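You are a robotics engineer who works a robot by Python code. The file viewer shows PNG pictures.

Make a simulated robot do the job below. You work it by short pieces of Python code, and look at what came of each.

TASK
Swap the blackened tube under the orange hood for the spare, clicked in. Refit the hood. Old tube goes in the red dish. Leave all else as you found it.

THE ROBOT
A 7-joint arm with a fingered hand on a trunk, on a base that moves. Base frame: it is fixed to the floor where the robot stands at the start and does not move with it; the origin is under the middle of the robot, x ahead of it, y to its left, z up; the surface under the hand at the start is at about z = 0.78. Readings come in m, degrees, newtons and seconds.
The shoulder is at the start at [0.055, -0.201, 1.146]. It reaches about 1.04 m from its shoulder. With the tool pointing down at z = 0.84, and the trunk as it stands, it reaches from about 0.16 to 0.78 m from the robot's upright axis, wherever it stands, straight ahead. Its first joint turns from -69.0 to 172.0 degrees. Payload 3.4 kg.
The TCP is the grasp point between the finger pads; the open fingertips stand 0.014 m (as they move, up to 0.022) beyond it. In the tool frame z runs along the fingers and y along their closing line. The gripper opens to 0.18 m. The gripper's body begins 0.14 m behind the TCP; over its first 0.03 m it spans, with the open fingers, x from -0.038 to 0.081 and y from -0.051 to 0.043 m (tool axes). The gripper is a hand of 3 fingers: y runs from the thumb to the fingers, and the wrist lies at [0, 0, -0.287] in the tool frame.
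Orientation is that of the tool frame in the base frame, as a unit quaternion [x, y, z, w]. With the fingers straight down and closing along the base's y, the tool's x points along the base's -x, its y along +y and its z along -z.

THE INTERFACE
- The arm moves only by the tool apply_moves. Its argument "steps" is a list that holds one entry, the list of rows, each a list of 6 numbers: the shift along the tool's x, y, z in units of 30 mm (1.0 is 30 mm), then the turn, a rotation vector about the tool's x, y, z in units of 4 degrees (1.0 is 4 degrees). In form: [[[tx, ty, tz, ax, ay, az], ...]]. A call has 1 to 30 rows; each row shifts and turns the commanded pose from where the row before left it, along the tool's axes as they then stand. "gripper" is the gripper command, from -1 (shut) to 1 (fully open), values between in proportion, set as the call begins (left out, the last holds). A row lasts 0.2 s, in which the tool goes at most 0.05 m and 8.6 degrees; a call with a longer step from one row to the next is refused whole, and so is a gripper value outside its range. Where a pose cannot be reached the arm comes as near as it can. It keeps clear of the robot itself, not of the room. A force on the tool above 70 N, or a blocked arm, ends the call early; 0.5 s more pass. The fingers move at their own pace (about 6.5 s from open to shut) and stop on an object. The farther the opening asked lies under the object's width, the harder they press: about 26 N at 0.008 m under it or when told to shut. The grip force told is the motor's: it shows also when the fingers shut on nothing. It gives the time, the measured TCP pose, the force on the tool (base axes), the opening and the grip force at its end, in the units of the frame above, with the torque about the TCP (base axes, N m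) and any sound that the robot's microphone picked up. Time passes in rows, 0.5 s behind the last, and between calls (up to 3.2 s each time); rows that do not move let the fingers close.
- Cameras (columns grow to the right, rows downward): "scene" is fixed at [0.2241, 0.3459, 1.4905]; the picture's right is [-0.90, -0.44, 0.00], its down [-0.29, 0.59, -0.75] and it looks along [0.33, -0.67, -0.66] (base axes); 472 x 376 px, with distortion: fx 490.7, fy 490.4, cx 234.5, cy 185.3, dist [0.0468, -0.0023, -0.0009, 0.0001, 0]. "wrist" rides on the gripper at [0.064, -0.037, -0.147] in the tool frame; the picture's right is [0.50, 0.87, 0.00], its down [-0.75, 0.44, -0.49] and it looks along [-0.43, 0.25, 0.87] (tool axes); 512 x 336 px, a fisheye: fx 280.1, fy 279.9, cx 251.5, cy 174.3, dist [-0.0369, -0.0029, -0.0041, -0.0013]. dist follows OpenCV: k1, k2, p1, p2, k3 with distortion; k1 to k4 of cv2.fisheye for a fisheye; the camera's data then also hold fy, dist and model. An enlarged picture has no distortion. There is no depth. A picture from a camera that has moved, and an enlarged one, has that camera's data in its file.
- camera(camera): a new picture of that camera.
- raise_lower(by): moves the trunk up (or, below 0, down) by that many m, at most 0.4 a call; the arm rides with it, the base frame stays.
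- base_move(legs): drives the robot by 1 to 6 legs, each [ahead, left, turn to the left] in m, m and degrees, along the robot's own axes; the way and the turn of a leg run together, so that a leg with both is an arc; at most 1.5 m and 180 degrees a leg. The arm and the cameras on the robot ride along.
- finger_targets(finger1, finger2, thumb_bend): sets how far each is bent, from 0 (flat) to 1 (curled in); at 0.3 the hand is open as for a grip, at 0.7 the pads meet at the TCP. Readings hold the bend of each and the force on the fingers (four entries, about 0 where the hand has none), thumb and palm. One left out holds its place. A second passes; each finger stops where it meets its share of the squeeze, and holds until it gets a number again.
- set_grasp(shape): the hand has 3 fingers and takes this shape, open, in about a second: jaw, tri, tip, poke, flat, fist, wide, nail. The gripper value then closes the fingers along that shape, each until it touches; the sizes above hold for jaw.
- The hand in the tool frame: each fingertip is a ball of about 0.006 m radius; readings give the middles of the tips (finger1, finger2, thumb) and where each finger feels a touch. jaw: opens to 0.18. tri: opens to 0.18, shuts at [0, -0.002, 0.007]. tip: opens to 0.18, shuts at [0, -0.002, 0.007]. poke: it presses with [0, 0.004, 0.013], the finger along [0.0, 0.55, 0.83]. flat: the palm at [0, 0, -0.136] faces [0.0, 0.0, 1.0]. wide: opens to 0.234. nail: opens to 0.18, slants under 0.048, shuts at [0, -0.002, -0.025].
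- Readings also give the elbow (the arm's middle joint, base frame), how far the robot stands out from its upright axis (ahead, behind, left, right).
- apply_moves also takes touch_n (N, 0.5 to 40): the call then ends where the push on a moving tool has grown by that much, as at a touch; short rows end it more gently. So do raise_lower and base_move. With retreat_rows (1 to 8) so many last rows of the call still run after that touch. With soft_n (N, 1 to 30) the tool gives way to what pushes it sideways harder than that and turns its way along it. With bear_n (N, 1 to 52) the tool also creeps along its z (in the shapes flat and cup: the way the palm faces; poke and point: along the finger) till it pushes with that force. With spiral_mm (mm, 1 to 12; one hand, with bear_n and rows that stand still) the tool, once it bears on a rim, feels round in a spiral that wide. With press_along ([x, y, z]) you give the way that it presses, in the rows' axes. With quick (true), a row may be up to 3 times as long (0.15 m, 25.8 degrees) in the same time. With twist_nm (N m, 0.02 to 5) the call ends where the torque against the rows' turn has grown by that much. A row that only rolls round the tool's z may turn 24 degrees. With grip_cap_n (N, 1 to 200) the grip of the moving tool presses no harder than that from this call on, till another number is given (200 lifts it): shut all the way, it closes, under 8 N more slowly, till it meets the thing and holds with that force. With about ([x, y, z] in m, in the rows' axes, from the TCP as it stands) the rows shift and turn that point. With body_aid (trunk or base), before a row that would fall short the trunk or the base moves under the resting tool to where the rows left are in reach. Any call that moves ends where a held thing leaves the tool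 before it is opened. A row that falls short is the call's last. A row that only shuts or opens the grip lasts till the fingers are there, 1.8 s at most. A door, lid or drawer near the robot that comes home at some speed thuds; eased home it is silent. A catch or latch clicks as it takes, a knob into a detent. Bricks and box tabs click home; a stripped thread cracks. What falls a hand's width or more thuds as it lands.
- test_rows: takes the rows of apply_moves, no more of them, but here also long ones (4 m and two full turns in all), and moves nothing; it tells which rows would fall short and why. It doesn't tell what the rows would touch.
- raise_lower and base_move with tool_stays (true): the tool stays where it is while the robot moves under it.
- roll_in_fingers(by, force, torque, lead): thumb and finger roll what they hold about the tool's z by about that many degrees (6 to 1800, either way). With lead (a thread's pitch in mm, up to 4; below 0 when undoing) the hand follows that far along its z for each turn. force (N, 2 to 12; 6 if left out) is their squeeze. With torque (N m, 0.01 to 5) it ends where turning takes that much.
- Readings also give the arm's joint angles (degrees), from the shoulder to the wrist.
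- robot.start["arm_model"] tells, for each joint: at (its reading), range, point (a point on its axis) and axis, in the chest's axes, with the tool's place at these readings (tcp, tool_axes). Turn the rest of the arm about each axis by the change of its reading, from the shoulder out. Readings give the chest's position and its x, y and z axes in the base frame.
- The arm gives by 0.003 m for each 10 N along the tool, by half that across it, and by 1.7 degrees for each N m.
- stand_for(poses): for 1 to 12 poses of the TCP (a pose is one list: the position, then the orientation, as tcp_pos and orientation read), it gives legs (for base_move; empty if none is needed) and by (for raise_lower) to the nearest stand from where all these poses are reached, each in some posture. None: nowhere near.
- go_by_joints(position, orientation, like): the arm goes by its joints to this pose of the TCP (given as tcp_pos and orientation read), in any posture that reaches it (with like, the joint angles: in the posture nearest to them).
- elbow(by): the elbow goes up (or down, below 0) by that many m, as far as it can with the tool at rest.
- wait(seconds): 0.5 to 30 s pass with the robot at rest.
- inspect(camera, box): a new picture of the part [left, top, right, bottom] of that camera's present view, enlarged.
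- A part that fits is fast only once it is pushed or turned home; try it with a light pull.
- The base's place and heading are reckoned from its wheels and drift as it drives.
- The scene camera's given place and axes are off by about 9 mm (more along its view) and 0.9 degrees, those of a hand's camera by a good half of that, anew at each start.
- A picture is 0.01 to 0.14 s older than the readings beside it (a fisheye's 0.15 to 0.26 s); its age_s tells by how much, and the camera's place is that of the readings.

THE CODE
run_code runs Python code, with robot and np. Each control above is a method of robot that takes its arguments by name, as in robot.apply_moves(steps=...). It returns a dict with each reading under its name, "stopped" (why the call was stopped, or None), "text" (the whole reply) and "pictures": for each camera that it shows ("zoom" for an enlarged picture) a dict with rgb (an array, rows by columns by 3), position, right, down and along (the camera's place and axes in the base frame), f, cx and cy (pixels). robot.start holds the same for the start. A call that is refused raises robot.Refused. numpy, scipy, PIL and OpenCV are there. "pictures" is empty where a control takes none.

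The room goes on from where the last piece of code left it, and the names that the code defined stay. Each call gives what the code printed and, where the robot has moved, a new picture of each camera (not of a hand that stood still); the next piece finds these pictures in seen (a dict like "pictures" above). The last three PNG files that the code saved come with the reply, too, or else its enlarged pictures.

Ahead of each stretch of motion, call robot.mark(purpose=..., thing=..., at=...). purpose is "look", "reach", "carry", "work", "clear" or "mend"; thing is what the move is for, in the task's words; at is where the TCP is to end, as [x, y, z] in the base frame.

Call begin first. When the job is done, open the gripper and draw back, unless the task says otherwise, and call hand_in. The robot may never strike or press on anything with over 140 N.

Request:
begin()

```text
The code runs in /workdir/runs/start0.
clock: 0.0
tcp_pos: [0.2961, -0.4132, 1.0629]
orientation: [0.001, 1.0, 0.0, -0.001]
wrist_force: [-0.3, 0.6, -0.2]
ft_torque: [-0.03, 0.0, -0.01]
grip_width: 0.18
finger_force: 0.1
shape: jaw
bend: [0.3, 0.3, 0.3]
finger forces: [0.0, 0.1, 0.0, 0.0, 0.0, 0.0]
fingertips: [[0.083, 0.0476, 0.0071], [-0.0828, 0.0482, 0.007], [-0.0001, -0.0963, 0.0072]]
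joint angles: [47.2, 116.8, -21.2, 120.1, -61.5, 98.0, 108.0]
elbow: [-0.027, -0.5516, 1.2896]
trunk travel left (down, up): [-0.254, 0.288]
robot x, y, heading: [-0.0004, -0.0003, -0.0]
stands out: [0.387, 0.256, 0.238, 0.637]
chest position: [0.0371, -0.0051, 1.1477]
chest axes: [[0.9928, 0.0007, -0.1199], [0.0, 1.0, 0.0058], [0.1199, -0.0058, 0.9928]]
at 0 s; pictures: scene, wrist
```

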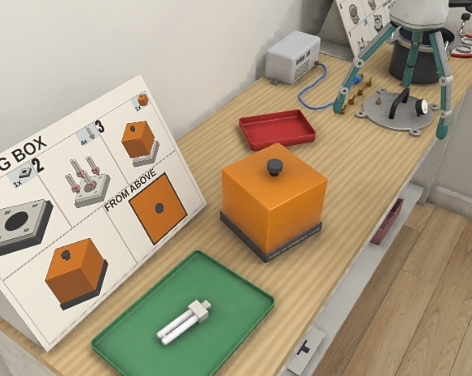

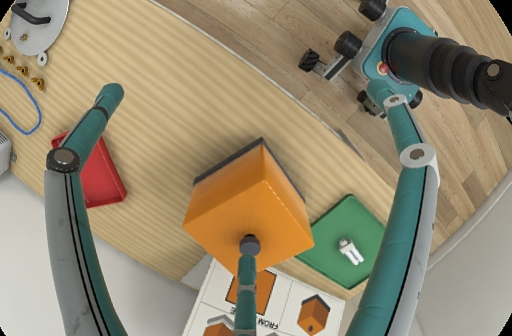

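```python
from PIL import Image
import cv2
print({k:v for k,v in robot.start.items() if k not in('pictures','text')})
for k,p in robot.start['pictures'].items():
    print(k,{a:b for a,b in p.items() if a!='rgb'})
z1=robot.inspect(camera='scene',box=[200,130,350,275])
z2=robot.inspect(camera='scene',box=[140,280,235,360])
z3=robot.inspect(camera='scene',box=[0,70,220,350])
print(z1['text'])
print({a:b for a,b in z1['pictures']['zoom'].items() if a!='rgb'}, z1['pictures']['zoom']['rgb'].shape)
```

```text
{'stopped': None, 'clock': 0.0, 'tcp_pos': [0.2961, -0.4132, 1.0629], 'orientation': [0.001, 1.0, 0.0, -0.001], 'wrist_force': [-0.3, 0.6, -0.2], 'ft_torque': [-0.03, 0.0, -0.01], 'grip_width': 0.18, 'finger_force': 0.1, 'shape': 'jaw', 'bend': [0.3, 0.3, 0.3], 'finger forces': [0.0, 0.1, 0.0, 0.0, 0.0, 0.0], 'fingertips': [[0.083, 0.0476, 0.0071], [-0.0828, 0.0482, 0.007], [-0.0001, -0.0963, 0.0072]], 'joint angles': [47.2, 116.8, -21.2, 120.1, -61.5, 98.0, 108.0], 'elbow': [-0.027, -0.5516, 1.2896], 'trunk travel left (down, up)': [-0.254, 0.288], 'robot x, y, heading': [-0.0004, -0.0003, -0.0], 'stands out': [0.387, 0.256, 0.238, 0.637], 'chest position': [0.0371, -0.0051, 1.1477], 'chest axes': [[0.9928, 0.0007, -0.1199], [0.0, 1.0, 0.0058], [0.1199, -0.0058, 0.9928]], 'arm_model': {'at': [47.18, 116.76, -21.21, 120.1, -61.55, 97.99, 107.96], 'range': [[-66.0, 170.0], [-23.0, 147.0], [-147.0, 147.0], [2.0, 144.0], [-164.0, 164.0], [-115.0, 115.0], [-172.0, 172.0]], 'point': [[0.0182, -0.1194, 0.0011], [0.0181, -0.1943, 0.0016], [-0.0201, -0.2972, 0.0374], [-0.0815, -0.5423, 0.1361], [0.0278, -0.5347, 0.1804], [0.2294, -0.3973, 0.2371], [0.236, -0.3979, 0.1825]], 'axis': [[-0.0007, -1.0, 0.0058], [-0.6786, -0.0038, -0.7345], [-0.3314, -0.8909, 0.3107], [-0.3656, 0.4248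, 0.8282], [0.9187, 0.3076, 0.2478], [-0.3056, 0.951, -0.0475], [0.1202, -0.0109, -0.9927]], 'slides': [False, False, False, False, False, False, False], 'tcp': [0.2639, -0.4004, -0.048], 'tool_axes': [[-0.9928, -0.0008, -0.1202], [0.0005, 0.9999, -0.011], [0.1202, -0.0109, -0.9927]]}}
scene {'position': array([0.2241, 0.3459, 1.4905]), 'right': array([-0.8963, -0.4435,  0.    ]), 'down': array([-0.2933,  0.5927, -0.7501]), 'along': array([ 0.3327, -0.6723, -0.6614]), 'f': 490.7, 'cx': 234.5, 'cy': 185.3, 'fy': 490.4, 'dist': array([ 0.0468, -0.0023, -0.0009,  0.0001,  0.    ]), 'model': 'radial', 'age_s': 0.108}
wrist {'position': array([ 0.232 , -0.4515,  1.2103]), 'right': array([-5.007e-01,  8.656e-01,  5.000e-04]), 'down': array([0.7537, 0.4356, 0.4923]), 'along': array([ 0.4259,  0.2468, -0.8705]), 'f': 280.1, 'cx': 251.5, 'cy': 174.3, 'fy': 279.9, 'dist': array([-0.0369, -0.0029, -0.0041, -0.0013]), 'model': 'fisheye', 'age_s': 0.217}
2.60 times; it has an f, cx and cy of its own
{'position': array([0.2241, 0.3459, 1.4905]), 'right': array([-0.8963, -0.4435,  0.    ]), 'down': array([-0.2933,  0.5927, -0.7501]), 'along': array([ 0.3327, -0.6723, -0.6614]), 'f': 1274.7, 'cx': 131.1, 'cy': 143.4, 'age_s': 0.108} (376, 472, 3)
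at 0 s; pictures: 002_zoom.png, 003_zoom.png, 004_zoom.png
```

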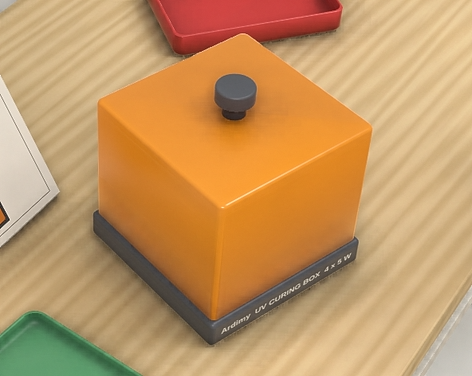

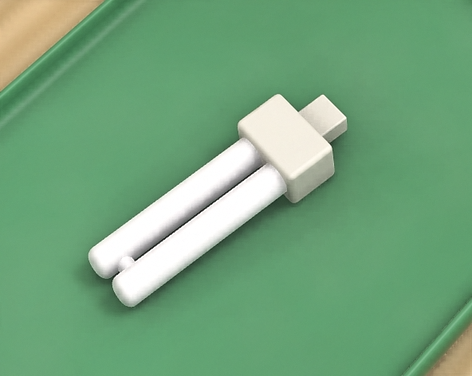

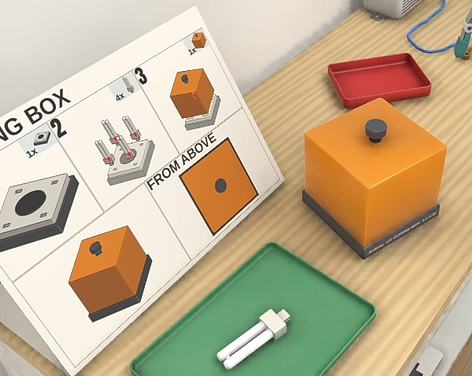

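```python
z4=robot.inspect(camera='scene',box=[45,115,145,215])
z5=robot.inspect(camera='scene',box=[0,160,100,260])
z6=robot.inspect(camera='scene',box=[220,10,472,210])
```

```text
at 0 s; pictures: 005_zoom.png, 006_zoom.png, 007_zoom.png
```

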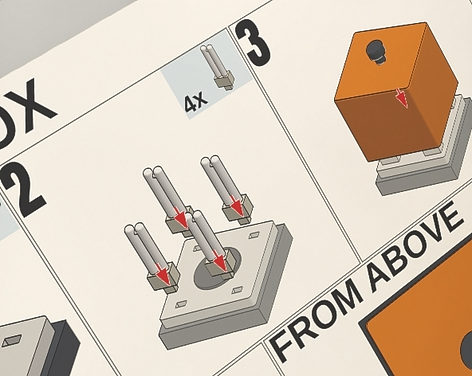

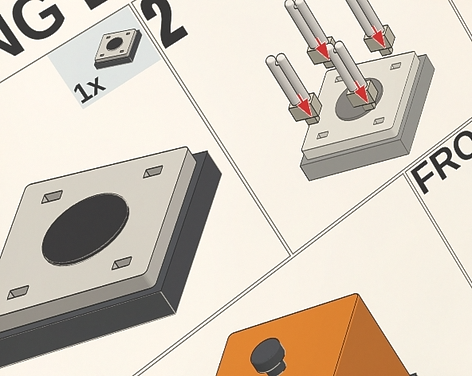

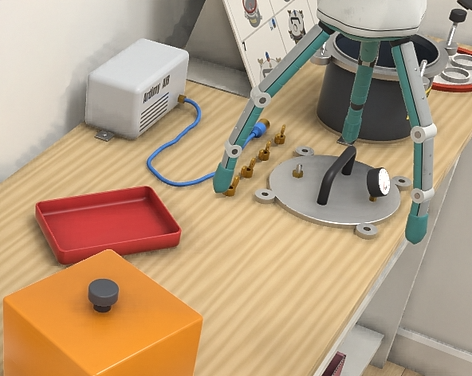

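```python
w1=robot.inspect(camera='wrist',box=[170,125,330,285])
w2=robot.inspect(camera='wrist',box=[320,220,385,285])
w3=robot.inspect(camera='wrist',box=[20,100,170,230])
for w in (w1,w2,w3):print({a:b for a,b in w['pictures']['zoom'].items() if a!='rgb'}, w['pictures']['zoom']['rgb'].shape)
```

```text
{'position': array([ 0.232 , -0.4515,  1.2103]), 'right': array([-5.007e-01,  8.656e-01,  5.000e-04]), 'down': array([0.7537, 0.4356, 0.4923]), 'along': array([ 0.4259,  0.2468, -0.8705]), 'f': 815.4, 'cx': 260.9, 'cy': 153.4, 'age_s': 0.217} (512, 512, 3)
{'position': array([ 0.232 , -0.4515,  1.2103]), 'right': array([-5.007e-01,  8.656e-01,  5.000e-04]), 'down': array([0.7537, 0.4356, 0.4923]), 'along': array([ 0.4259,  0.2468, -0.8705]), 'f': 1666.8, 'cx': -421.2, 'cy': -271.9, 'age_s': 0.217} (512, 512, 3)
{'position': array([ 0.232 , -0.4515,  1.2103]), 'right': array([-5.007e-01,  8.656e-01,  5.000e-04]), 'down': array([0.7537, 0.4356, 0.4923]), 'along': array([ 0.4259,  0.2468, -0.8705]), 'f': 570.8, 'cx': 683.3, 'cy': 284.8, 'age_s': 0.217} (512, 512, 3)
at 0 s; pictures: 008_zoom.png, 009_zoom.png, 010_zoom.png
```

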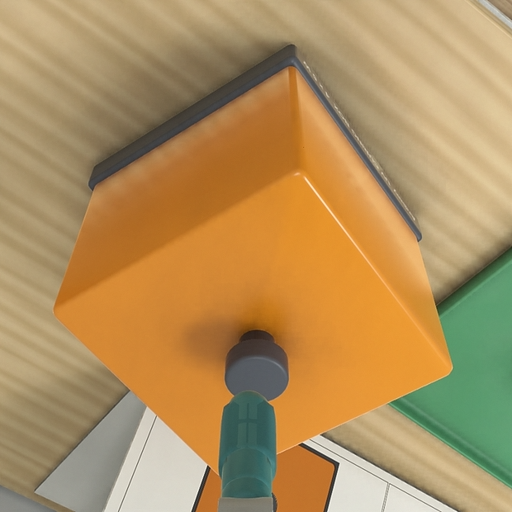

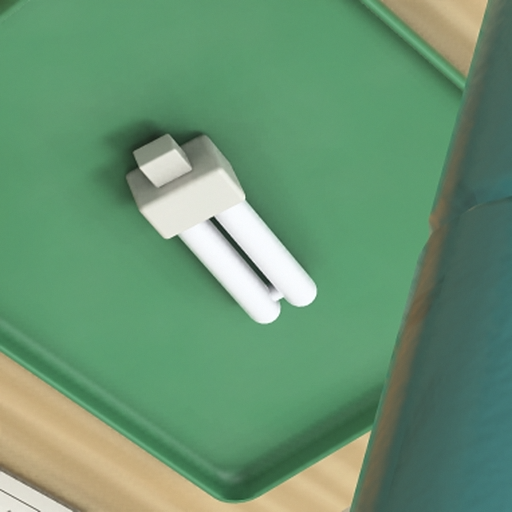

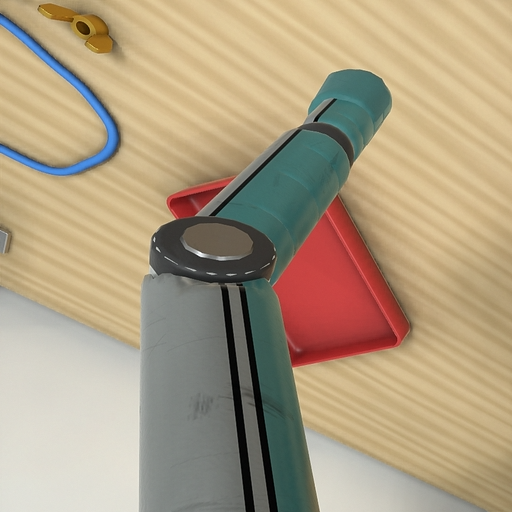

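```python
from scipy.spatial.transform import Rotation as Rot, Slerp
np.set_printoptions(precision=4,suppress=True,linewidth=160)
def Z(r): return r['pictures']['zoom']
def camR(c): return np.array([c['right'],c['down'],c['along']]).T
def ray(c,u,v):
    if 'dist' in c and c.get('model')=='fisheye':
        K=np.array([[c['f'],0,c['cx']],[0,c['fy'],c['cy']],[0,0,1]])
        x,y=cv2.fisheye.undistortPoints(np.array([[[u,v]]],float),K,np.array(c['dist'],float)).ravel()
    elif 'dist' in c:
        K=np.array([[c['f'],0,c['cx']],[0,c['fy'],c['cy']],[0,0,1]])
        x,y=cv2.undistortPoints(np.array([[[u,v]]],float),K,np.array(c['dist'],float)).ravel()
    else: x,y=(u-c['cx'])/c['f'],(v-c['cy'])/c['f']
    d=camR(c)@np.array([x,y,1.]); return np.array(c['position'],float),d/np.linalg.norm(d)
def proj(c,P):
    P=np.atleast_2d(P).astype(float); q=(P-c['position'])@camR(c)
    if 'dist' in c:
        K=np.array([[c['f'],0,c['cx']],[0,c['fy'],c['cy']],[0,0,1]])
        if c['model']=='fisheye': o=cv2.fisheye.projectPoints(q[None],np.zeros(3),np.zeros(3),K,np.array(c['dist'],float))[0]
        else: o=cv2.projectPoints(q,np.zeros(3),np.zeros(3),K,np.array(c['dist'],float))[0]
        return o.reshape(-1,2)
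    return np.c_[q[:,0]/q[:,2]*c['f']+c['cx'],q[:,1]/q[:,2]*c['f']+c['cy']]
def onz(c,u,v,z):
    o,d=ray(c,u,v); return o+d*(z-o[2])/d[2]
def tri(*obs):
    A=np.zeros((3,3));b=np.zeros(3);rs=[]
    for c,u,v in obs:
        o,d=ray(c,u,v);M=np.eye(3)-np.outer(d,d);A+=M;b+=M@o;rs.append((o,M))
    p=np.linalg.solve(A,b); return p,[round(float(np.linalg.norm(M@(p-o))),4) for o,M in rs]
S=Z(z1);W=Z(w1)
print('knob top',tri((S,235,86),(W,258,378)))
print('top near(-x,+y)',tri((S,222,209),(W,453,372)))
print('top (-x,-y)',tri((S,373,126),(W,299,172)))
print('top (+x,-y)',tri((S,244,33),(W,53,310)))
print('base top (-x,-y)',tri((S,358,239),(W,294,57)))
print('base bot (-x,-y)',tri((S,356,259),(W,294,44)))
print('base top (-x,+y)',tri((S,213,325),(W,422,238)))
S=Z(z2);W=Z(w2)
print('tube tip1',tri((S,101,261),(W,266,310)))
print('tube tip2',tri((S,127,291),(W,303,292)))
print('blk corner',tri((S,331,146),(W,222,168)))
print('blk corner',tri((S,279,95),(W,141,209)))
print('blk corner',tri((S,239,124),(W,167,238)))
print('blk corner',tri((S,293,179),(W,244,196)))
S=Z(z6);W=Z(w3)
print('dish',tri((S,148,186),(W,167,197)),tri((S,36,206),(W,0,0)),tri((S,58,254),(W,405,338)))
```

```text
knob top (array([ 0.4707, -0.313 ,  0.93  ]), [0.0028, 0.0028])
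top near(-x,+y) (array([ 0.4388, -0.2182,  0.906 ]), [0.0028, 0.0028])
top (-x,-y) (array([ 0.3779, -0.3454,  0.9036]), [0.0036, 0.0036])
top (+x,-y) (array([ 0.502 , -0.4077,  0.9045]), [0.0039, 0.0039])
base top (-x,-y) (array([ 0.3739, -0.3467,  0.788 ]), [0.0019, 0.0019])
base bot (-x,-y) (array([ 0.3733, -0.3457,  0.7675]), [0.0025, 0.0025])
base top (-x,+y) (array([ 0.4376, -0.2151,  0.7919]), [0.0012, 0.0012])
tube tip1 (array([0.5265, 0.0098, 0.784 ]), [0.0001, 0.0001])
tube tip2 (array([0.5126, 0.0154, 0.7837]), [0.0002, 0.0002])
blk corner (array([ 0.4748, -0.0599,  0.7936]), [0.0001, 0.0001])
blk corner (array([ 0.5028, -0.0711,  0.7931]), [0.0009, 0.0009])
blk corner (array([ 0.5094, -0.0541,  0.7929]), [0.0008, 0.0008])
blk corner (array([ 0.4813, -0.0434,  0.7919]), [0.0007, 0.0007])
dish (array([ 0.5652, -0.7163,  0.7894]), [0.0048, 0.0048]) (array([ 0.9949, -1.4706,  0.1072]), [0.1066, 0.1066]) (array([ 0.6107, -0.5201,  0.7851]), [0.0022, 0.0022])
at 0 s; pictures: none, as the robot has not moved
```

```python
def topdown(c,z,xr,yr,res,name=None,grid=0.1):
    xs=np.arange(xr[1],xr[0],-res); ys=np.arange(yr[1],yr[0],-res)
    X,Y=np.meshgrid(xs,ys,indexing='ij'); P=np.c_[X.ravel(),Y.ravel(),np.full(X.size,z)]
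    uv=proj(c,P).reshape(len(xs),len(ys),2).astype(np.float32)
    im=cv2.remap(np.ascontiguousarray(c['rgb']),uv[...,0],uv[...,1],cv2.INTER_CUBIC)
    if grid:
        for x in np.arange(np.ceil(xr[0]/grid)*grid,xr[1],grid):
            r=int(round((xr[1]-x)/res)); cv2.line(im,(0,r),(im.shape[1],r),(0,0,255),1); cv2.putText(im,'x%.2f'%x,(2,r-2),0,0.4,(0,0,255))
        for y in np.arange(np.ceil(yr[0]/grid)*grid,yr[1],grid):
            r=int(round((yr[1]-y)/res)); cv2.line(im,(r,0),(r,im.shape[0]),(0,0,255),1); cv2.putText(im,'y%.2f'%y,(r+2,12),0,0.4,(0,0,255))
    if name: Image.fromarray(im).save(name)
    return im
sc0=robot.start['pictures']['scene']; wr0=robot.start['pictures']['wrist']
topdown(sc0,0.772,(0.05,0.85),(-1.1,0.25),0.0013,'td_s.png');topdown(wr0,0.772,(0.05,0.85),(-1.1,0.25),0.0013,'td_w.png')
zf=robot.inspect(camera='scene',box=[325,60,460,150])
R0=Rot.from_quat(robot.start['orientation']);p0=np.array(robot.start['tcp_pos'])
tips=p0+R0.apply(robot.start['fingertips'])
im=cv2.resize(Z(zf)['rgb'],None,fx=2,fy=2,interpolation=cv2.INTER_CUBIC)
for (u,v),t in zip(proj(Z(zf),tips),tips):
    cv2.circle(im,(int(2*u+.5),int(2*v+.5)),int(2*0.006*Z(zf)['f']/((t-sc0['position'])@sc0['along'])),(255,0,0),1)
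Image.fromarray(im).save('tips.png');print(proj(Z(zf),tips))
```

```text
[[423.0602 259.6859]
 [ 56.6281 171.1808]
 [298.5452  74.6867]]
at 0 s; pictures: td_s.png, td_w.png, tips.png
```

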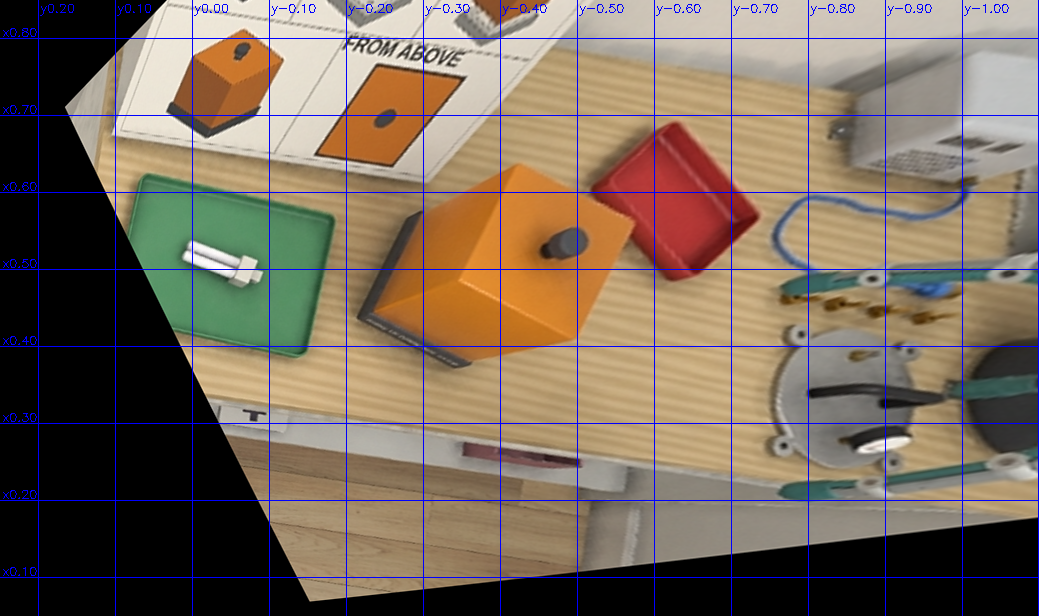

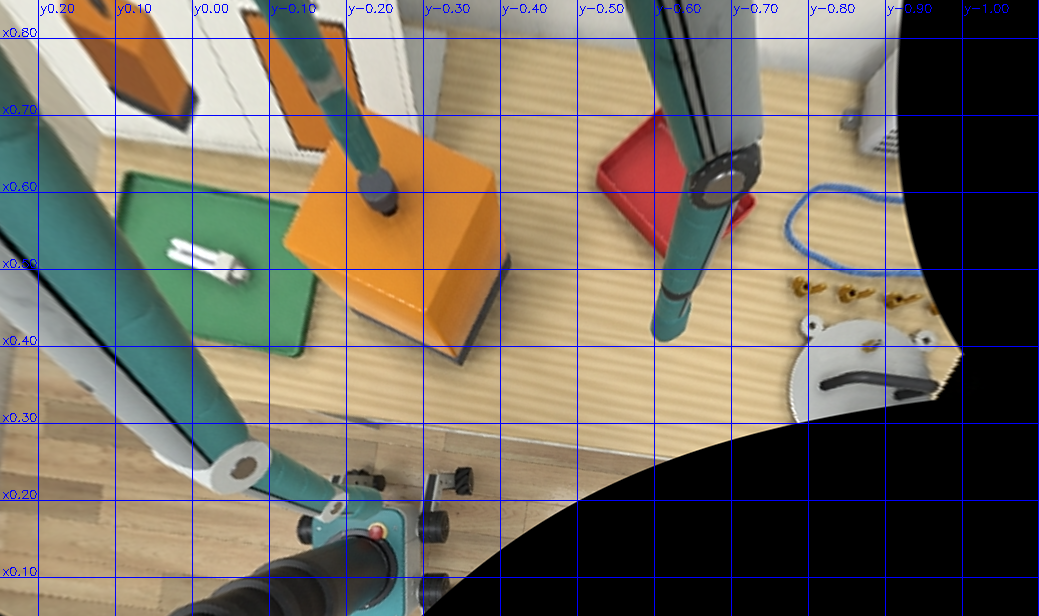

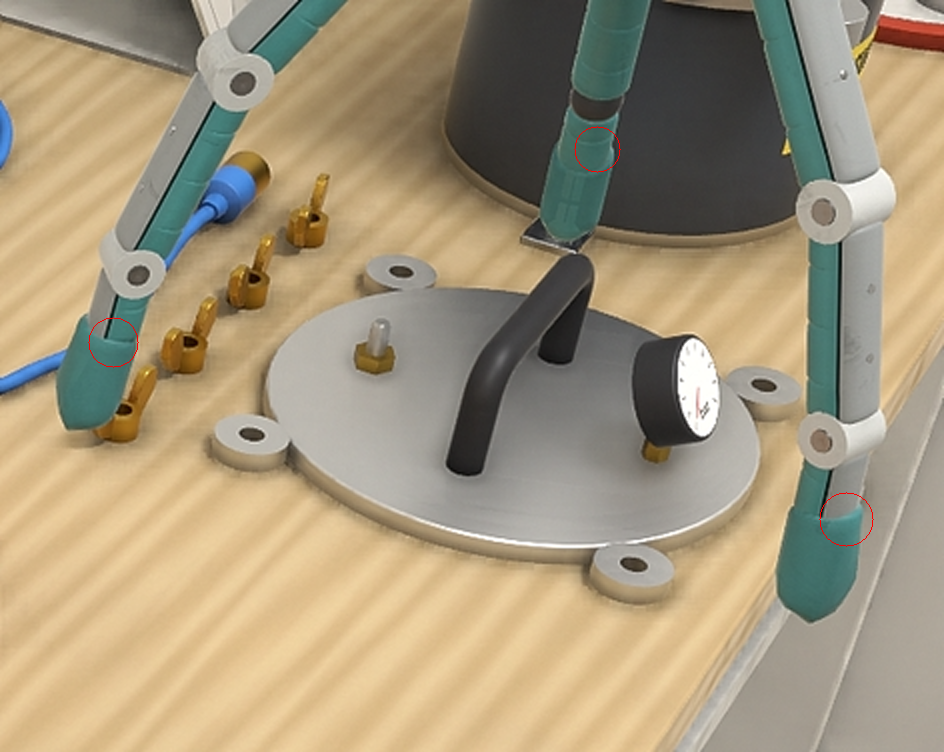

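```python
uv=proj(wr0,tips);print(uv)
ft0=[];ims=[]
for (u,v),t in zip(uv,tips):
    c=Z(robot.inspect(camera='wrist',box=[int(u-35),int(v-35),int(u+35),int(v+35)]));ft0.append(c)
    im=c['rgb'].copy();a,b=proj(c,t)[0];print(a,b,c['f'])
    # silhouette of the ball
    d=t-c['position'];d/=np.linalg.norm(d);e1=np.cross(d,[1,0,0]);e1/=np.linalg.norm(e1);e2=np.cross(d,e1)
    pts=proj(c,[t+0.006*(np.cos(x)*e1+np.sin(x)*e2) for x in np.linspace(0,6.28,40)])
    cv2.polylines(im,[pts.round().astype(np.int32)],True,(255,0,0),1);ims.append(im)
Image.fromarray(np.hstack(ims)).save('ft.png')
```

```text
[[389.7832  87.4906]
 [252.8072 263.4125]
 [115.3484  86.4717]]
223.45155680090733 287.7034797890474 1260.5
260.9866022591078 243.77270572014862 1790.6
295.26568610984395 288.8928023160314 1265.0
at 0 s; pictures: ft.png
```

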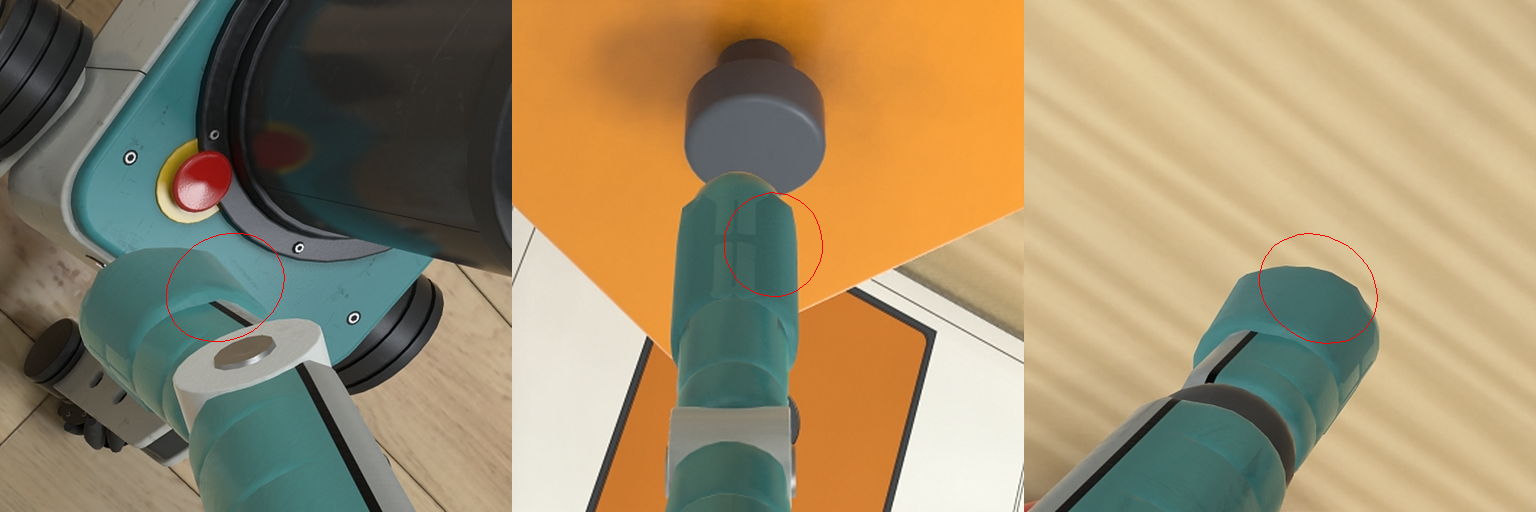

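```python
from scipy.optimize import least_squares
CAL={'s':np.zeros(6),'w':np.zeros(6)}
def kind(c): return 's' if np.allclose(c['position'],sc0['position']) else 'w'
def C(c,cal=None):
    cal=cal or CAL; d=cal[kind(c)]; R=camR(c); u,_,vt=np.linalg.svd(R);R=u@vt
    R2=R@Rot.from_rotvec(d[3:]).as_matrix(); o=dict(c); o['position']=np.array(c['position'])+R@d[:3]
    o['right'],o['down'],o['along']=R2.T; return o
KNOWN=[] # cam,u,v,P,sigma(m)
for (u,v),t in zip([(814,592),(89,405),(570,219)],tips): KNOWN.append((Z(zf),u/2,v/2,t,0.0012))
for c,(u,v),t in zip(ft0,[(160,303),(225,225),(271,320)],tips): KNOWN.append((c,u,v,t,0.0015))
PTS={'knob':[(Z(z1),235,86),(ft0[1],755-512,146)],
'hA':[(Z(z1),222,209),(Z(w1),453,372)],'hB':[(Z(z1),373,126),(Z(w1),299,172)],'hC':[(Z(z1),244,33),(Z(w1),53,310)],
'bB':[(Z(z1),358,239),(Z(w1),294,57)],'bB0':[(Z(z1),356,259),(Z(w1),294,44)],'bA':[(Z(z1),213,325),(Z(w1),422,238)],
't1':[(Z(z2),104,260),(Z(w2),264,307)],'t2':[(Z(z2),129,289),(Z(w2),301,290)],
'k1':[(Z(z2),331,146),(Z(w2),222,168)],'k2':[(Z(z2),279,95),(Z(w2),141,209)],'k3':[(Z(z2),239,124),(Z(w2),167,238)],'k4':[(Z(z2),293,179),(Z(w2),244,196)],
'd1':[(Z(z6),148,186),(Z(w3),167,197)],'d2':[(Z(z6),58,254),(Z(w3),402,343)]}
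def BA(verbose=True):
    names=list(PTS); x0=np.r_[CAL['s'],CAL['w'],np.concatenate([tri(*[(C(c),u,v) for c,u,v in PTS[n]])[0] for n in names])]
    def res(x):
        cal={'s':x[:6],'w':x[6:12]}; cache={}
        def cc(c):
            if id(c) not in cache: cache[id(c)]=C(c,cal)
            return cache[id(c)]
        r=[x[:6]/np.r_[.007,.007,.012,[np.radians(.7)]*3],x[6:12]/np.r_[.004,.004,.006,[np.radians(.4)]*3]]
        def e(c,u,v,P,s):
            o,d=ray(cc(c),u,v); w=P-o; return (w-d*(w@d))/s
        for c,u,v,P,s in KNOWN: r.append(e(c,u,v,P,s))
        for i,n in enumerate(names):
            for c,u,v in PTS[n]: r.append(e(c,u,v,x[12+3*i:15+3*i],0.001))
        return np.concatenate(r)
    s=least_squares(res,x0,loss='soft_l1',x_scale=0.001); CAL['s']=s.x[:6];CAL['w']=s.x[6:12]
    out={n:s.x[12+3*i:15+3*i] for i,n in enumerate(names)}
    if verbose:
        for k in CAL: print(k,CAL[k][:3],np.degrees(CAL[k][3:]))
        for n in names: print(n,*tri(*[(C(c),u,v) for c,u,v in PTS[n]]))
    return out
PP=BA()
# motion helpers: track the commanded pose
cmd={'p':np.array(robot.start['tcp_pos']),'R':Rot.from_quat([0,1,0,0])}
def down(yaw): return Rot.from_euler('z',yaw,degrees=True)*Rot.from_quat([0,1,0,0])
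def rows_from(poses,p=None,R=None):
    p=cmd['p'] if p is None else p; R=cmd['R'] if R is None else R; rows=[]
    for q,Q in poses:
        rows.append(list(map(float,np.r_[R.inv().apply(q-p)/0.03,np.degrees((R.inv()*Q).as_rotvec())/4]))); p,R=q,Q
    return rows
def line(p1,R1=None,step=0.03,ang=6,p=None,R=None,ease=True,n=None):
    p=cmd['p'] if p is None else np.array(p); R=cmd['R'] if R is None else R; R1=R if R1 is None else R1; p1=np.array(p1,float)
    k=1.35 if ease else 1
    n=n or int(max(1,np.ceil(k*np.linalg.norm(p1-p)/step),np.ceil(k*np.degrees((R.inv()*R1).magnitude())/ang)))
    t=np.arange(1,n+1)/n
    if ease: t=0.4*t+0.6*(1-np.cos(np.pi*t))/2
    rv=(R.inv()*R1).as_rotvec()
    return [(p+(p1-p)*s,R*Rot.from_rotvec(rv*s)) for s in t]
last=robot.start
def show(r):
    print({k:r.get(k) for k in ('stopped','clock','tcp_pos','orientation','wrist_force','ft_torque','grip_width','finger_force','finger forces','fingertips','joint angles','elbow')})
    ex={k:v for k,v in r.items() if k not in robot.start}
    if ex: print(ex)
def sync(r):
    cmd['p']=np.array(r['tcp_pos']);cmd['R']=Rot.from_quat(r['orientation'])
def go(poses,**kw):
    global last
    r=robot.apply_moves(steps=[rows_from(poses)],**kw); last=r
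    if r['stopped'] or 'bear_n' in kw or 'soft_n' in kw: sync(r)
    else: cmd['p'],cmd['R']=poses[-1]
    show(r); print('err',np.array(r['tcp_pos'])-poses[-1][0],np.degrees((Rot.from_quat(r['orientation'])*poses[-1][1].inv()).as_rotvec()))
    return r
def hold(n): return [(cmd['p'],cmd['R'])]*n
def gv(w): return float(w/0.09-1)
```

```text
s [ 0.0015 -0.007  -0.0008] [ 0.3502  0.3827 -0.7208]
w [ 0.0055 -0.0007 -0.0059] [-0.1365 -0.2039  0.1345]
knob [ 0.4629 -0.3157  0.9449] [0.0004, 0.0004]
hA [ 0.4313 -0.2228  0.9206] [0.0003, 0.0003]
hB [ 0.3705 -0.3475  0.9216] [0.0005, 0.0005]
hC [ 0.493  -0.4079  0.9208] [0.0002, 0.0002]
bB [ 0.3661 -0.3486  0.8098] [0.0, 0.0]
bB0 [ 0.3654 -0.3476  0.7899] [0.0008, 0.0008]
bA [ 0.4293 -0.22    0.8097] [0.0003, 0.0003]
t1 [0.5173 0.001  0.7977] [0.0001, 0.0001]
t2 [0.504  0.0064 0.7978] [0.0001, 0.0001]
k1 [ 0.4667 -0.067   0.8087] [0.0005, 0.0005]
k2 [ 0.4942 -0.0779  0.8082] [0.0001, 0.0001]
k3 [ 0.5008 -0.0611  0.8078] [0.0001, 0.0001]
k4 [ 0.4732 -0.0507  0.8069] [0.0001, 0.0001]
d1 [ 0.5528 -0.7078  0.8125] [0.0008, 0.0008]
d2 [ 0.6001 -0.5174  0.8071] [0.0006, 0.0006]
at 0 s; pictures: none, as the robot has not moved
```

```python
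robot.mark(purpose='reach',thing='orange hood',at=[0.463,-0.316,0.94])
r=go(line([0.463,-0.316,0.995],n=16),gripper=gv(0.07))
a1=Z(robot.inspect(camera='wrist',box=[140,40,370,270]))
print(r['pictures'].keys())
```

```text
{'stopped': None, 'clock': 4.5, 'tcp_pos': [0.4599, -0.3139, 0.9958], 'orientation': [0.0, 1.0, 0.001, -0.002], 'wrist_force': [0.1, 0.1, 0.4], 'ft_torque': [-0.03, 0.01, -0.03], 'grip_width': 0.0695, 'finger_force': 0.0, 'finger forces': [0.1, 0.0, 0.1, 0.0, 0.0, 0.0], 'fingertips': [[0.0364, 0.0198, 0.0071], [-0.0361, 0.0205, 0.0082], [0.0002, -0.0413, 0.0078]], 'joint angles': [-12.0, 128.8, 16.4, 108.9, -56.7, 73.4, 116.0], 'elbow': [0.1648, -0.4979, 1.3716]}
{"joints allow a turn about the tool's z of": [70.0, -290.0]}
err [-0.0031  0.0021  0.0008] [0.1146 0.2292 0.    ]
dict_keys([])
at 5 s; pictures: scene, wrist, 016_zoom.png
```

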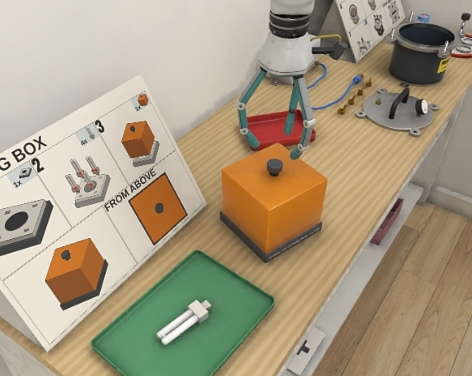

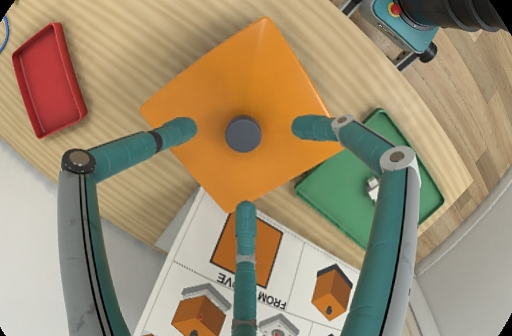

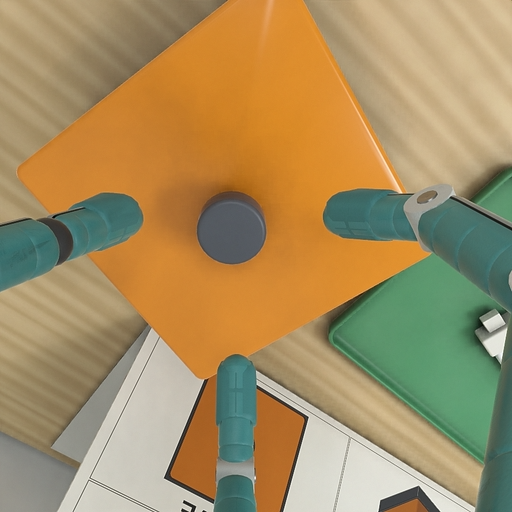

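```python
r=robot.inspect(camera='wrist',box=[125,5,355,230]);a2=Z(r);print({k:v for k,v in r.items() if k!='pictures'})
print(a1['position'],a2['position'],seen['wrist']['position'])
a3=Z(robot.inspect(camera='wrist',box=[0,10,130,145]))
a4=Z(robot.inspect(camera='scene',box=[225,95,325,185]))
wr1=seen['wrist'];sc1=seen['scene']
def sv(c,name,k=2): Image.fromarray(cv2.resize(c['rgb'],None,fx=k,fy=k,interpolation=cv2.INTER_CUBIC)).save(name)
sv(a2,'a2.png');sv(a3,'a3.png',1);sv(a4,'a4.png')
```

```text
{'stopped': None, 'text': '1.75 times; it has an f, cx and cy of its own', '1.75 times; it has an f, cx and cy of its own': ''}
[ 0.3965 -0.352   1.1423] [ 0.3965 -0.352   1.1423] [ 0.3965 -0.352   1.1423]
at 5 s; pictures: a2.png, a3.png, a4.png
```

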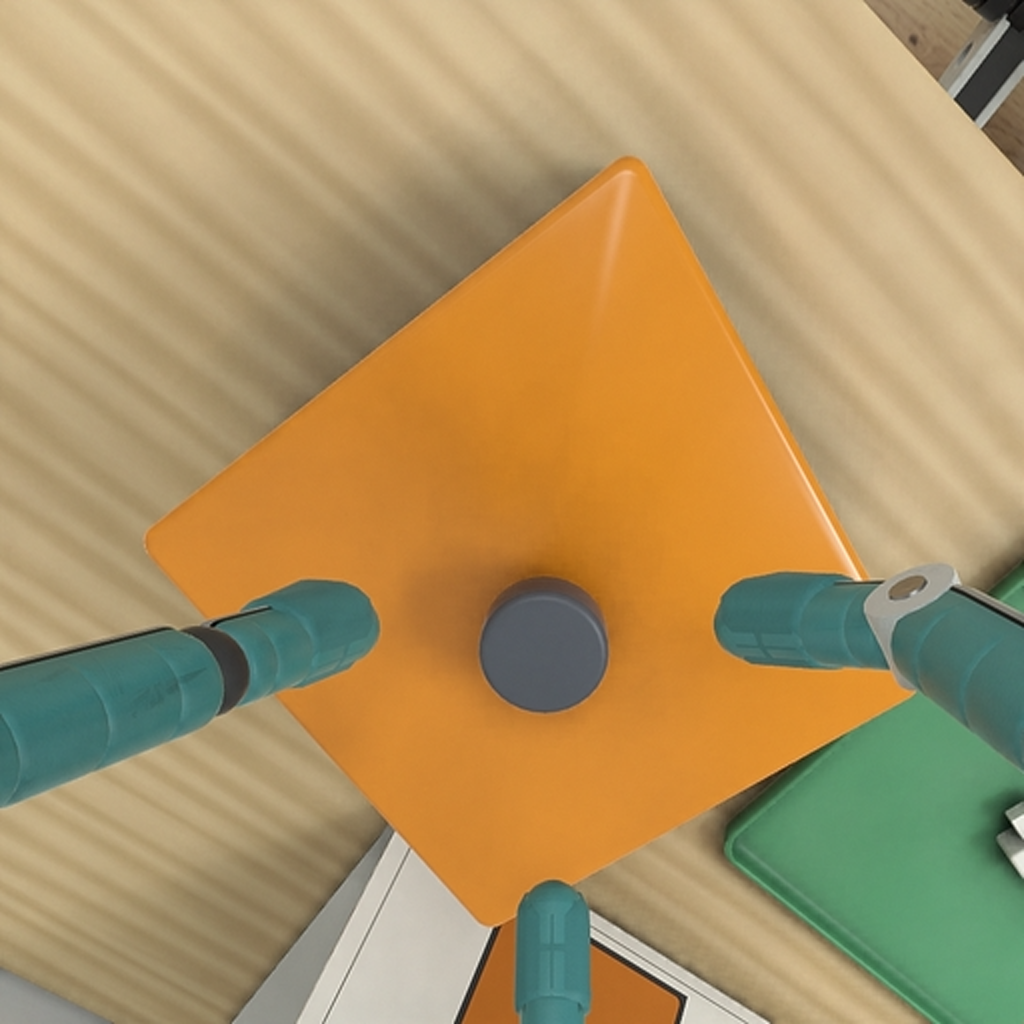

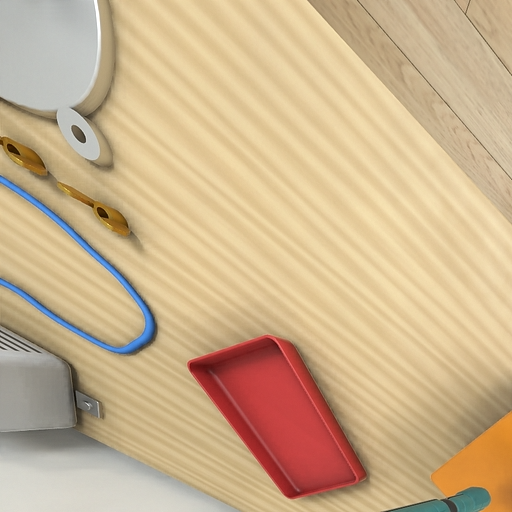

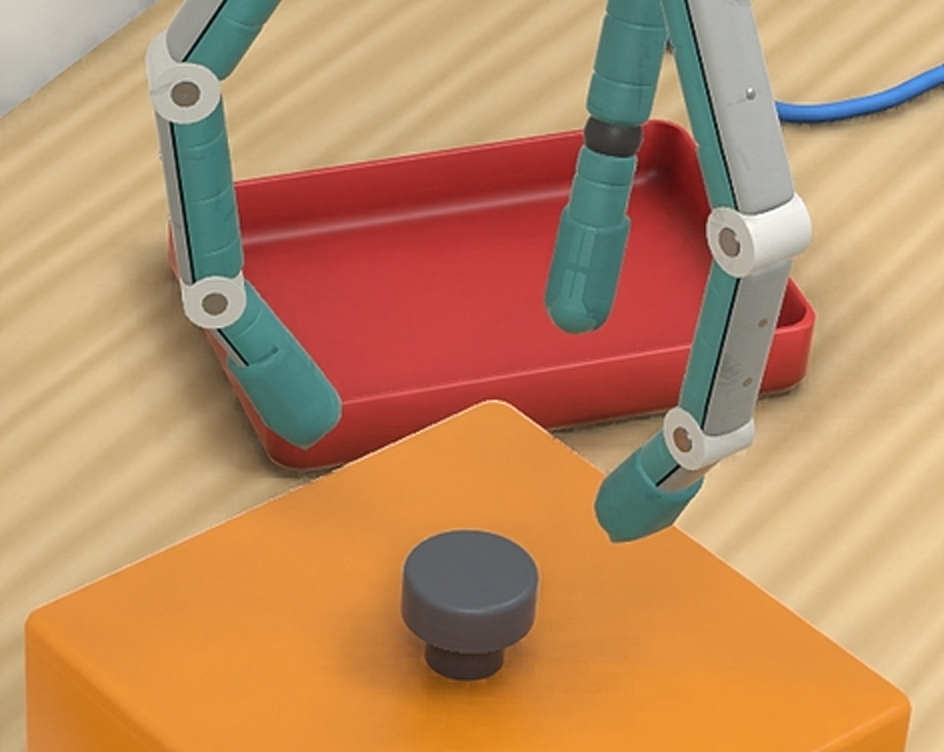

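```python
r=robot.wait(seconds=0.5);show(r);last=r;rA=r
a2=Z(robot.inspect(camera='wrist',box=[125,5,355,230]))
a3=Z(robot.inspect(camera='wrist',box=[0,10,130,145]))
a4=Z(robot.inspect(camera='scene',box=[225,95,325,185]))
print(a2['position'])
sv(a2,'a2.png');sv(a3,'a3.png',2);sv(a4,'a4.png')
```

```text
{'stopped': None, 'clock': 5.1, 'tcp_pos': [0.4599, -0.3139, 0.9959], 'orientation': [0.0, 1.0, 0.001, -0.002], 'wrist_force': [-0.6, -0.8, 0.0], 'ft_torque': [-0.03, 0.03, 0.0], 'grip_width': 0.0695, 'finger_force': 0.1, 'finger forces': [0.0, 0.0, 0.0, 0.0, 0.0, 0.0], 'fingertips': [[0.0364, 0.0198, 0.0071], [-0.0361, 0.0205, 0.0082], [0.0002, -0.0413, 0.0078]], 'joint angles': [-12.0, 128.8, 16.4, 108.9, -56.7, 73.4, 116.0], 'elbow': [0.1648, -0.4979, 1.3716]}
{'mean force': [-0.15, 0.01, 0.25]}
[ 0.3966 -0.3519  1.1424]
at 5 s; pictures: scene, wrist, a2.png, a3.png, a4.png
```

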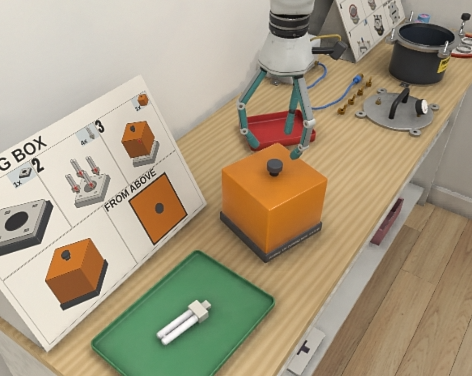

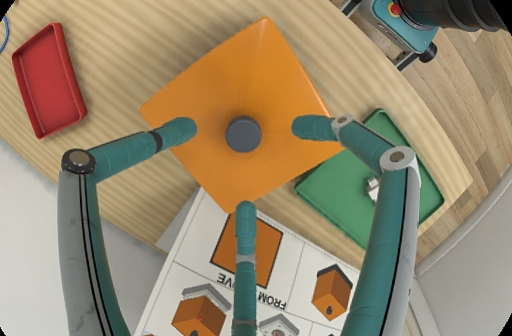

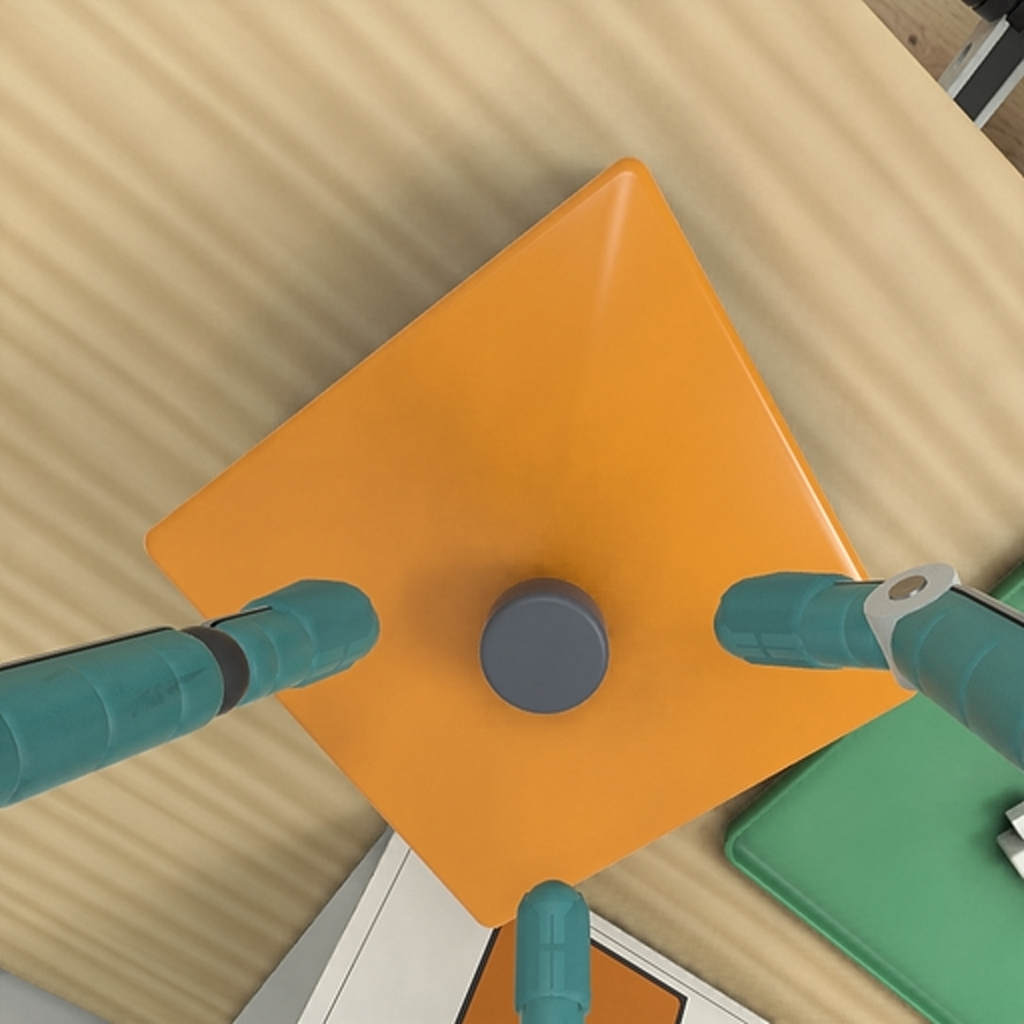

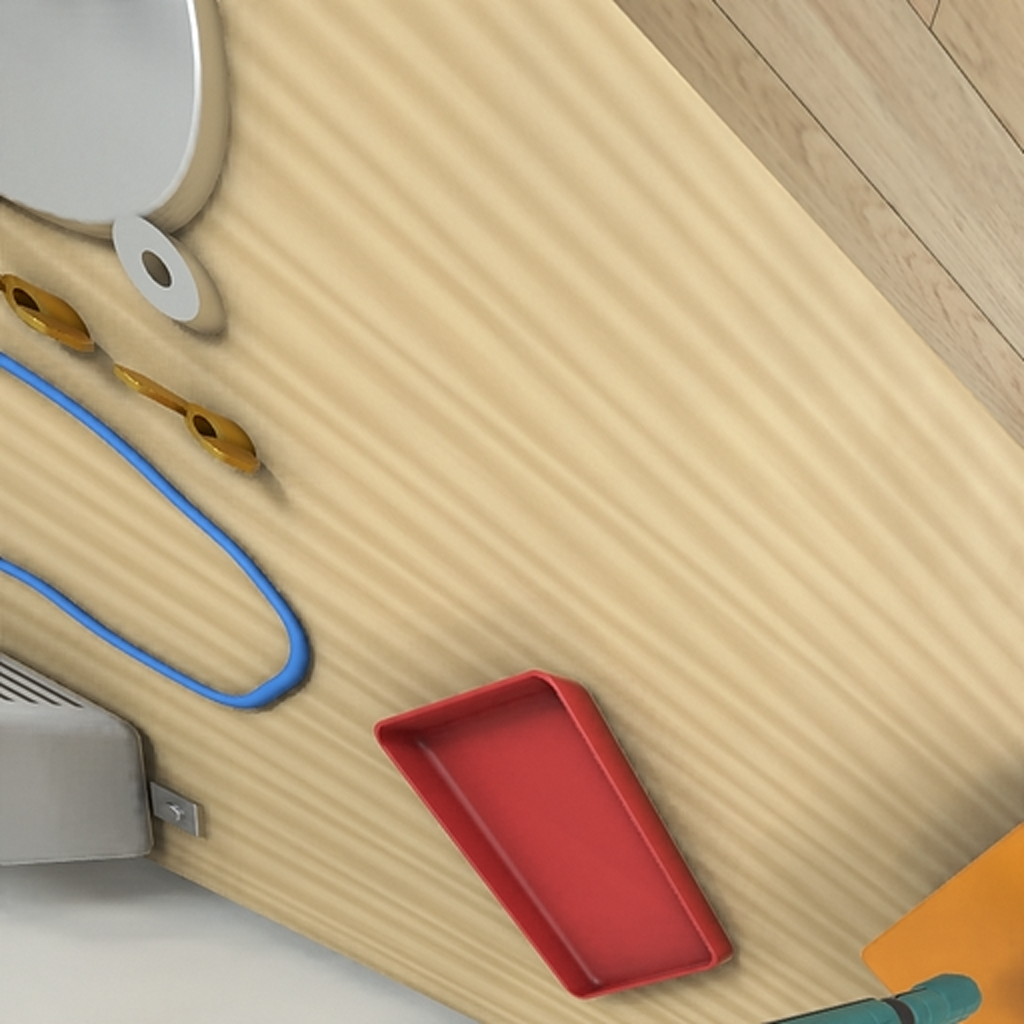

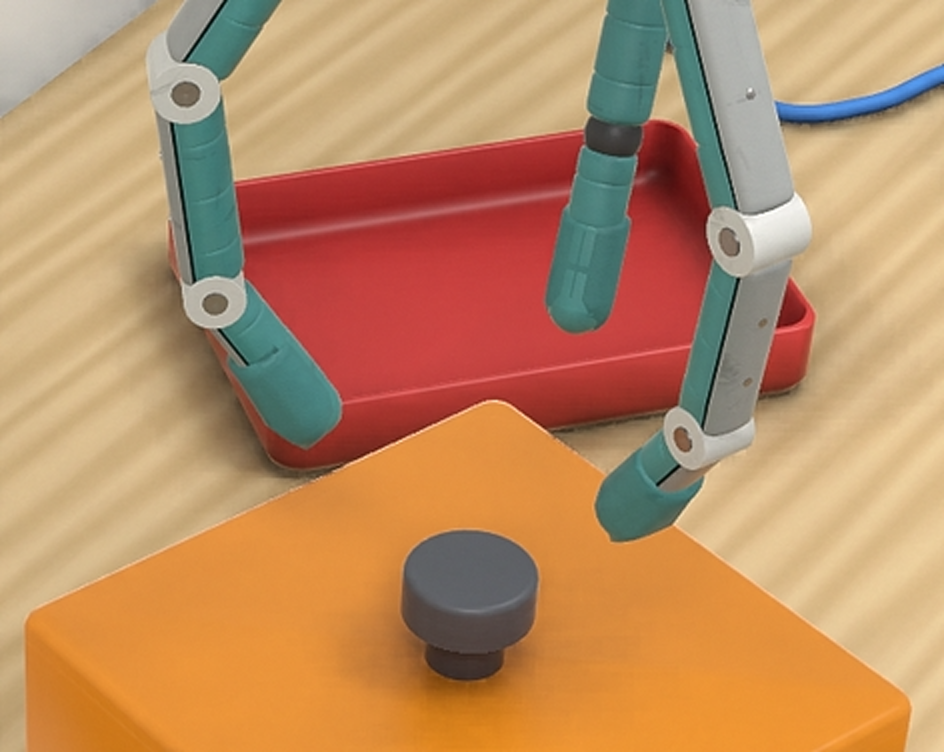

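```python
def tipsof(r): return np.array(r['tcp_pos'])+Rot.from_quat(r['orientation']).apply(r['fingertips'])
tp=tipsof(rA)
h=lambda c,u,v:(c,(u-.5)/2,(v-.5)/2)
for (u,v),t in zip([(624,511),(313,414),(575,303)],tp): KNOWN.append((*h(a4,u,v),t,0.001))
for (u,v),t in zip([(750,622),(553,908),(345,620)],tp): KNOWN.append((*h(a2,u,v),t,0.001))
PTS['knob']=[h(a4,470,569),(ft0[1],755-512,146),h(a2,544,654)]
PTS['hB']+=[h(a2,628,168)];PTS['hC']+=[h(a2,146,543)]
PTS['hD']=[h(a2,486,926),h(a4,28,617)]
PTS['d1']=[h(a4,668,120),(Z(w3),167,197),h(a3,376,727)]
PTS['d2']+=[h(a3,716,964)]
PTS['d3']=[h(a4,812,320),h(a3,541,672)]
PTS['d4']=[(Z(z6),36,205),h(a3,578,996)]
PTS['lidhole']=[h(Z(zf),252,434),h(a3,156,268)]
PTS['nut']=[h(Z(zf),122,409),h(a3,204,427),(Z(w3),83,28)]
PP=BA()
print(np.mean([PP[k] for k in('hA','hB','hC','hD')],0))
for a,b in('AB','BC','CD','DA'):
    d=PP['h'+b]-PP['h'+a];print(np.linalg.norm(d),np.degrees(np.arctan2(d[1],d[0])))
print('edge',onz(C(a3),305,0,0.787),onz(C(a3),511,226,0.787),onz(C(a2),431,0,0.787),onz(C(a2),511,85,0.787))
print('knob d',np.linalg.norm(onz(C(a2),480/2,650/2,0.942)-onz(C(a2),609/2,650/2,0.942)))
```

```text
s [ 0.0045 -0.0077 -0.0124] [ 0.0726  0.0255 -1.0176]
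w [ 0.0048  0.0003 -0.0104] [ 0.2759 -0.0363  0.1163]
knob [ 0.4639 -0.3145  0.9424] [0.0004, 0.0003, 0.0002]
hA [ 0.4314 -0.2202  0.918 ] [0.0004, 0.0004]
hB [ 0.3714 -0.3466  0.918 ] [0.0013, 0.0002, 0.0015]
hC [ 0.4956 -0.4077  0.9166] [0.0004, 0.0006, 0.0008]
bB [ 0.3655 -0.3481  0.8045] [0.0006, 0.0006]
bB0 [ 0.3647 -0.3472  0.7841] [0.0002, 0.0002]
bA [ 0.429  -0.2174  0.8048] [0.0005, 0.0005]
t1 [0.5173 0.007  0.7923] [0.0001, 0.0001]
t2 [0.5037 0.0124 0.7925] [0.0001, 0.0001]
k1 [ 0.4661 -0.0622  0.804 ] [0.0005, 0.0005]
k2 [ 0.4942 -0.0731  0.8031] [0.0001, 0.0001]
k3 [ 0.5008 -0.056   0.8026] [0.0001, 0.0001]
k4 [ 0.4726 -0.0456  0.8021] [0.0002, 0.0002]
d1 [ 0.5596 -0.7171  0.801 ] [0.0016, 0.0003, 0.0014]
d2 [ 0.6062 -0.5214  0.7982] [0.001, 0.0009, 0.0014]
hD [ 0.557  -0.283   0.9163] [0.0, 0.0]
d3 [ 0.4828 -0.6334  0.8037] [0.0001, 0.0001]
d4 [ 0.6791 -0.604   0.8001] [0.0004, 0.0004]
lidhole [ 0.4144 -0.7969  0.7881] [0.0002, 0.0002]
nut [ 0.463  -0.7881  0.7898] [0.0005, 0.0005, 0.0008]
[ 0.4638 -0.3144  0.9173]
0.14004082754951505 -115.46081884137169
0.13865141095034866 -26.154259369314065
0.1390290098742687 63.803919294094364
0.14045250555978112 153.43702954422253
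edge [ 0.2497 -0.6338  0.787 ] [ 0.2752 -0.4478  0.787 ] [ 0.2932 -0.3059  0.787 ] [ 0.3017 -0.2357  0.787 ]
knob d 0.029282459324058013
at 5 s; pictures: none, as the robot has not moved
```

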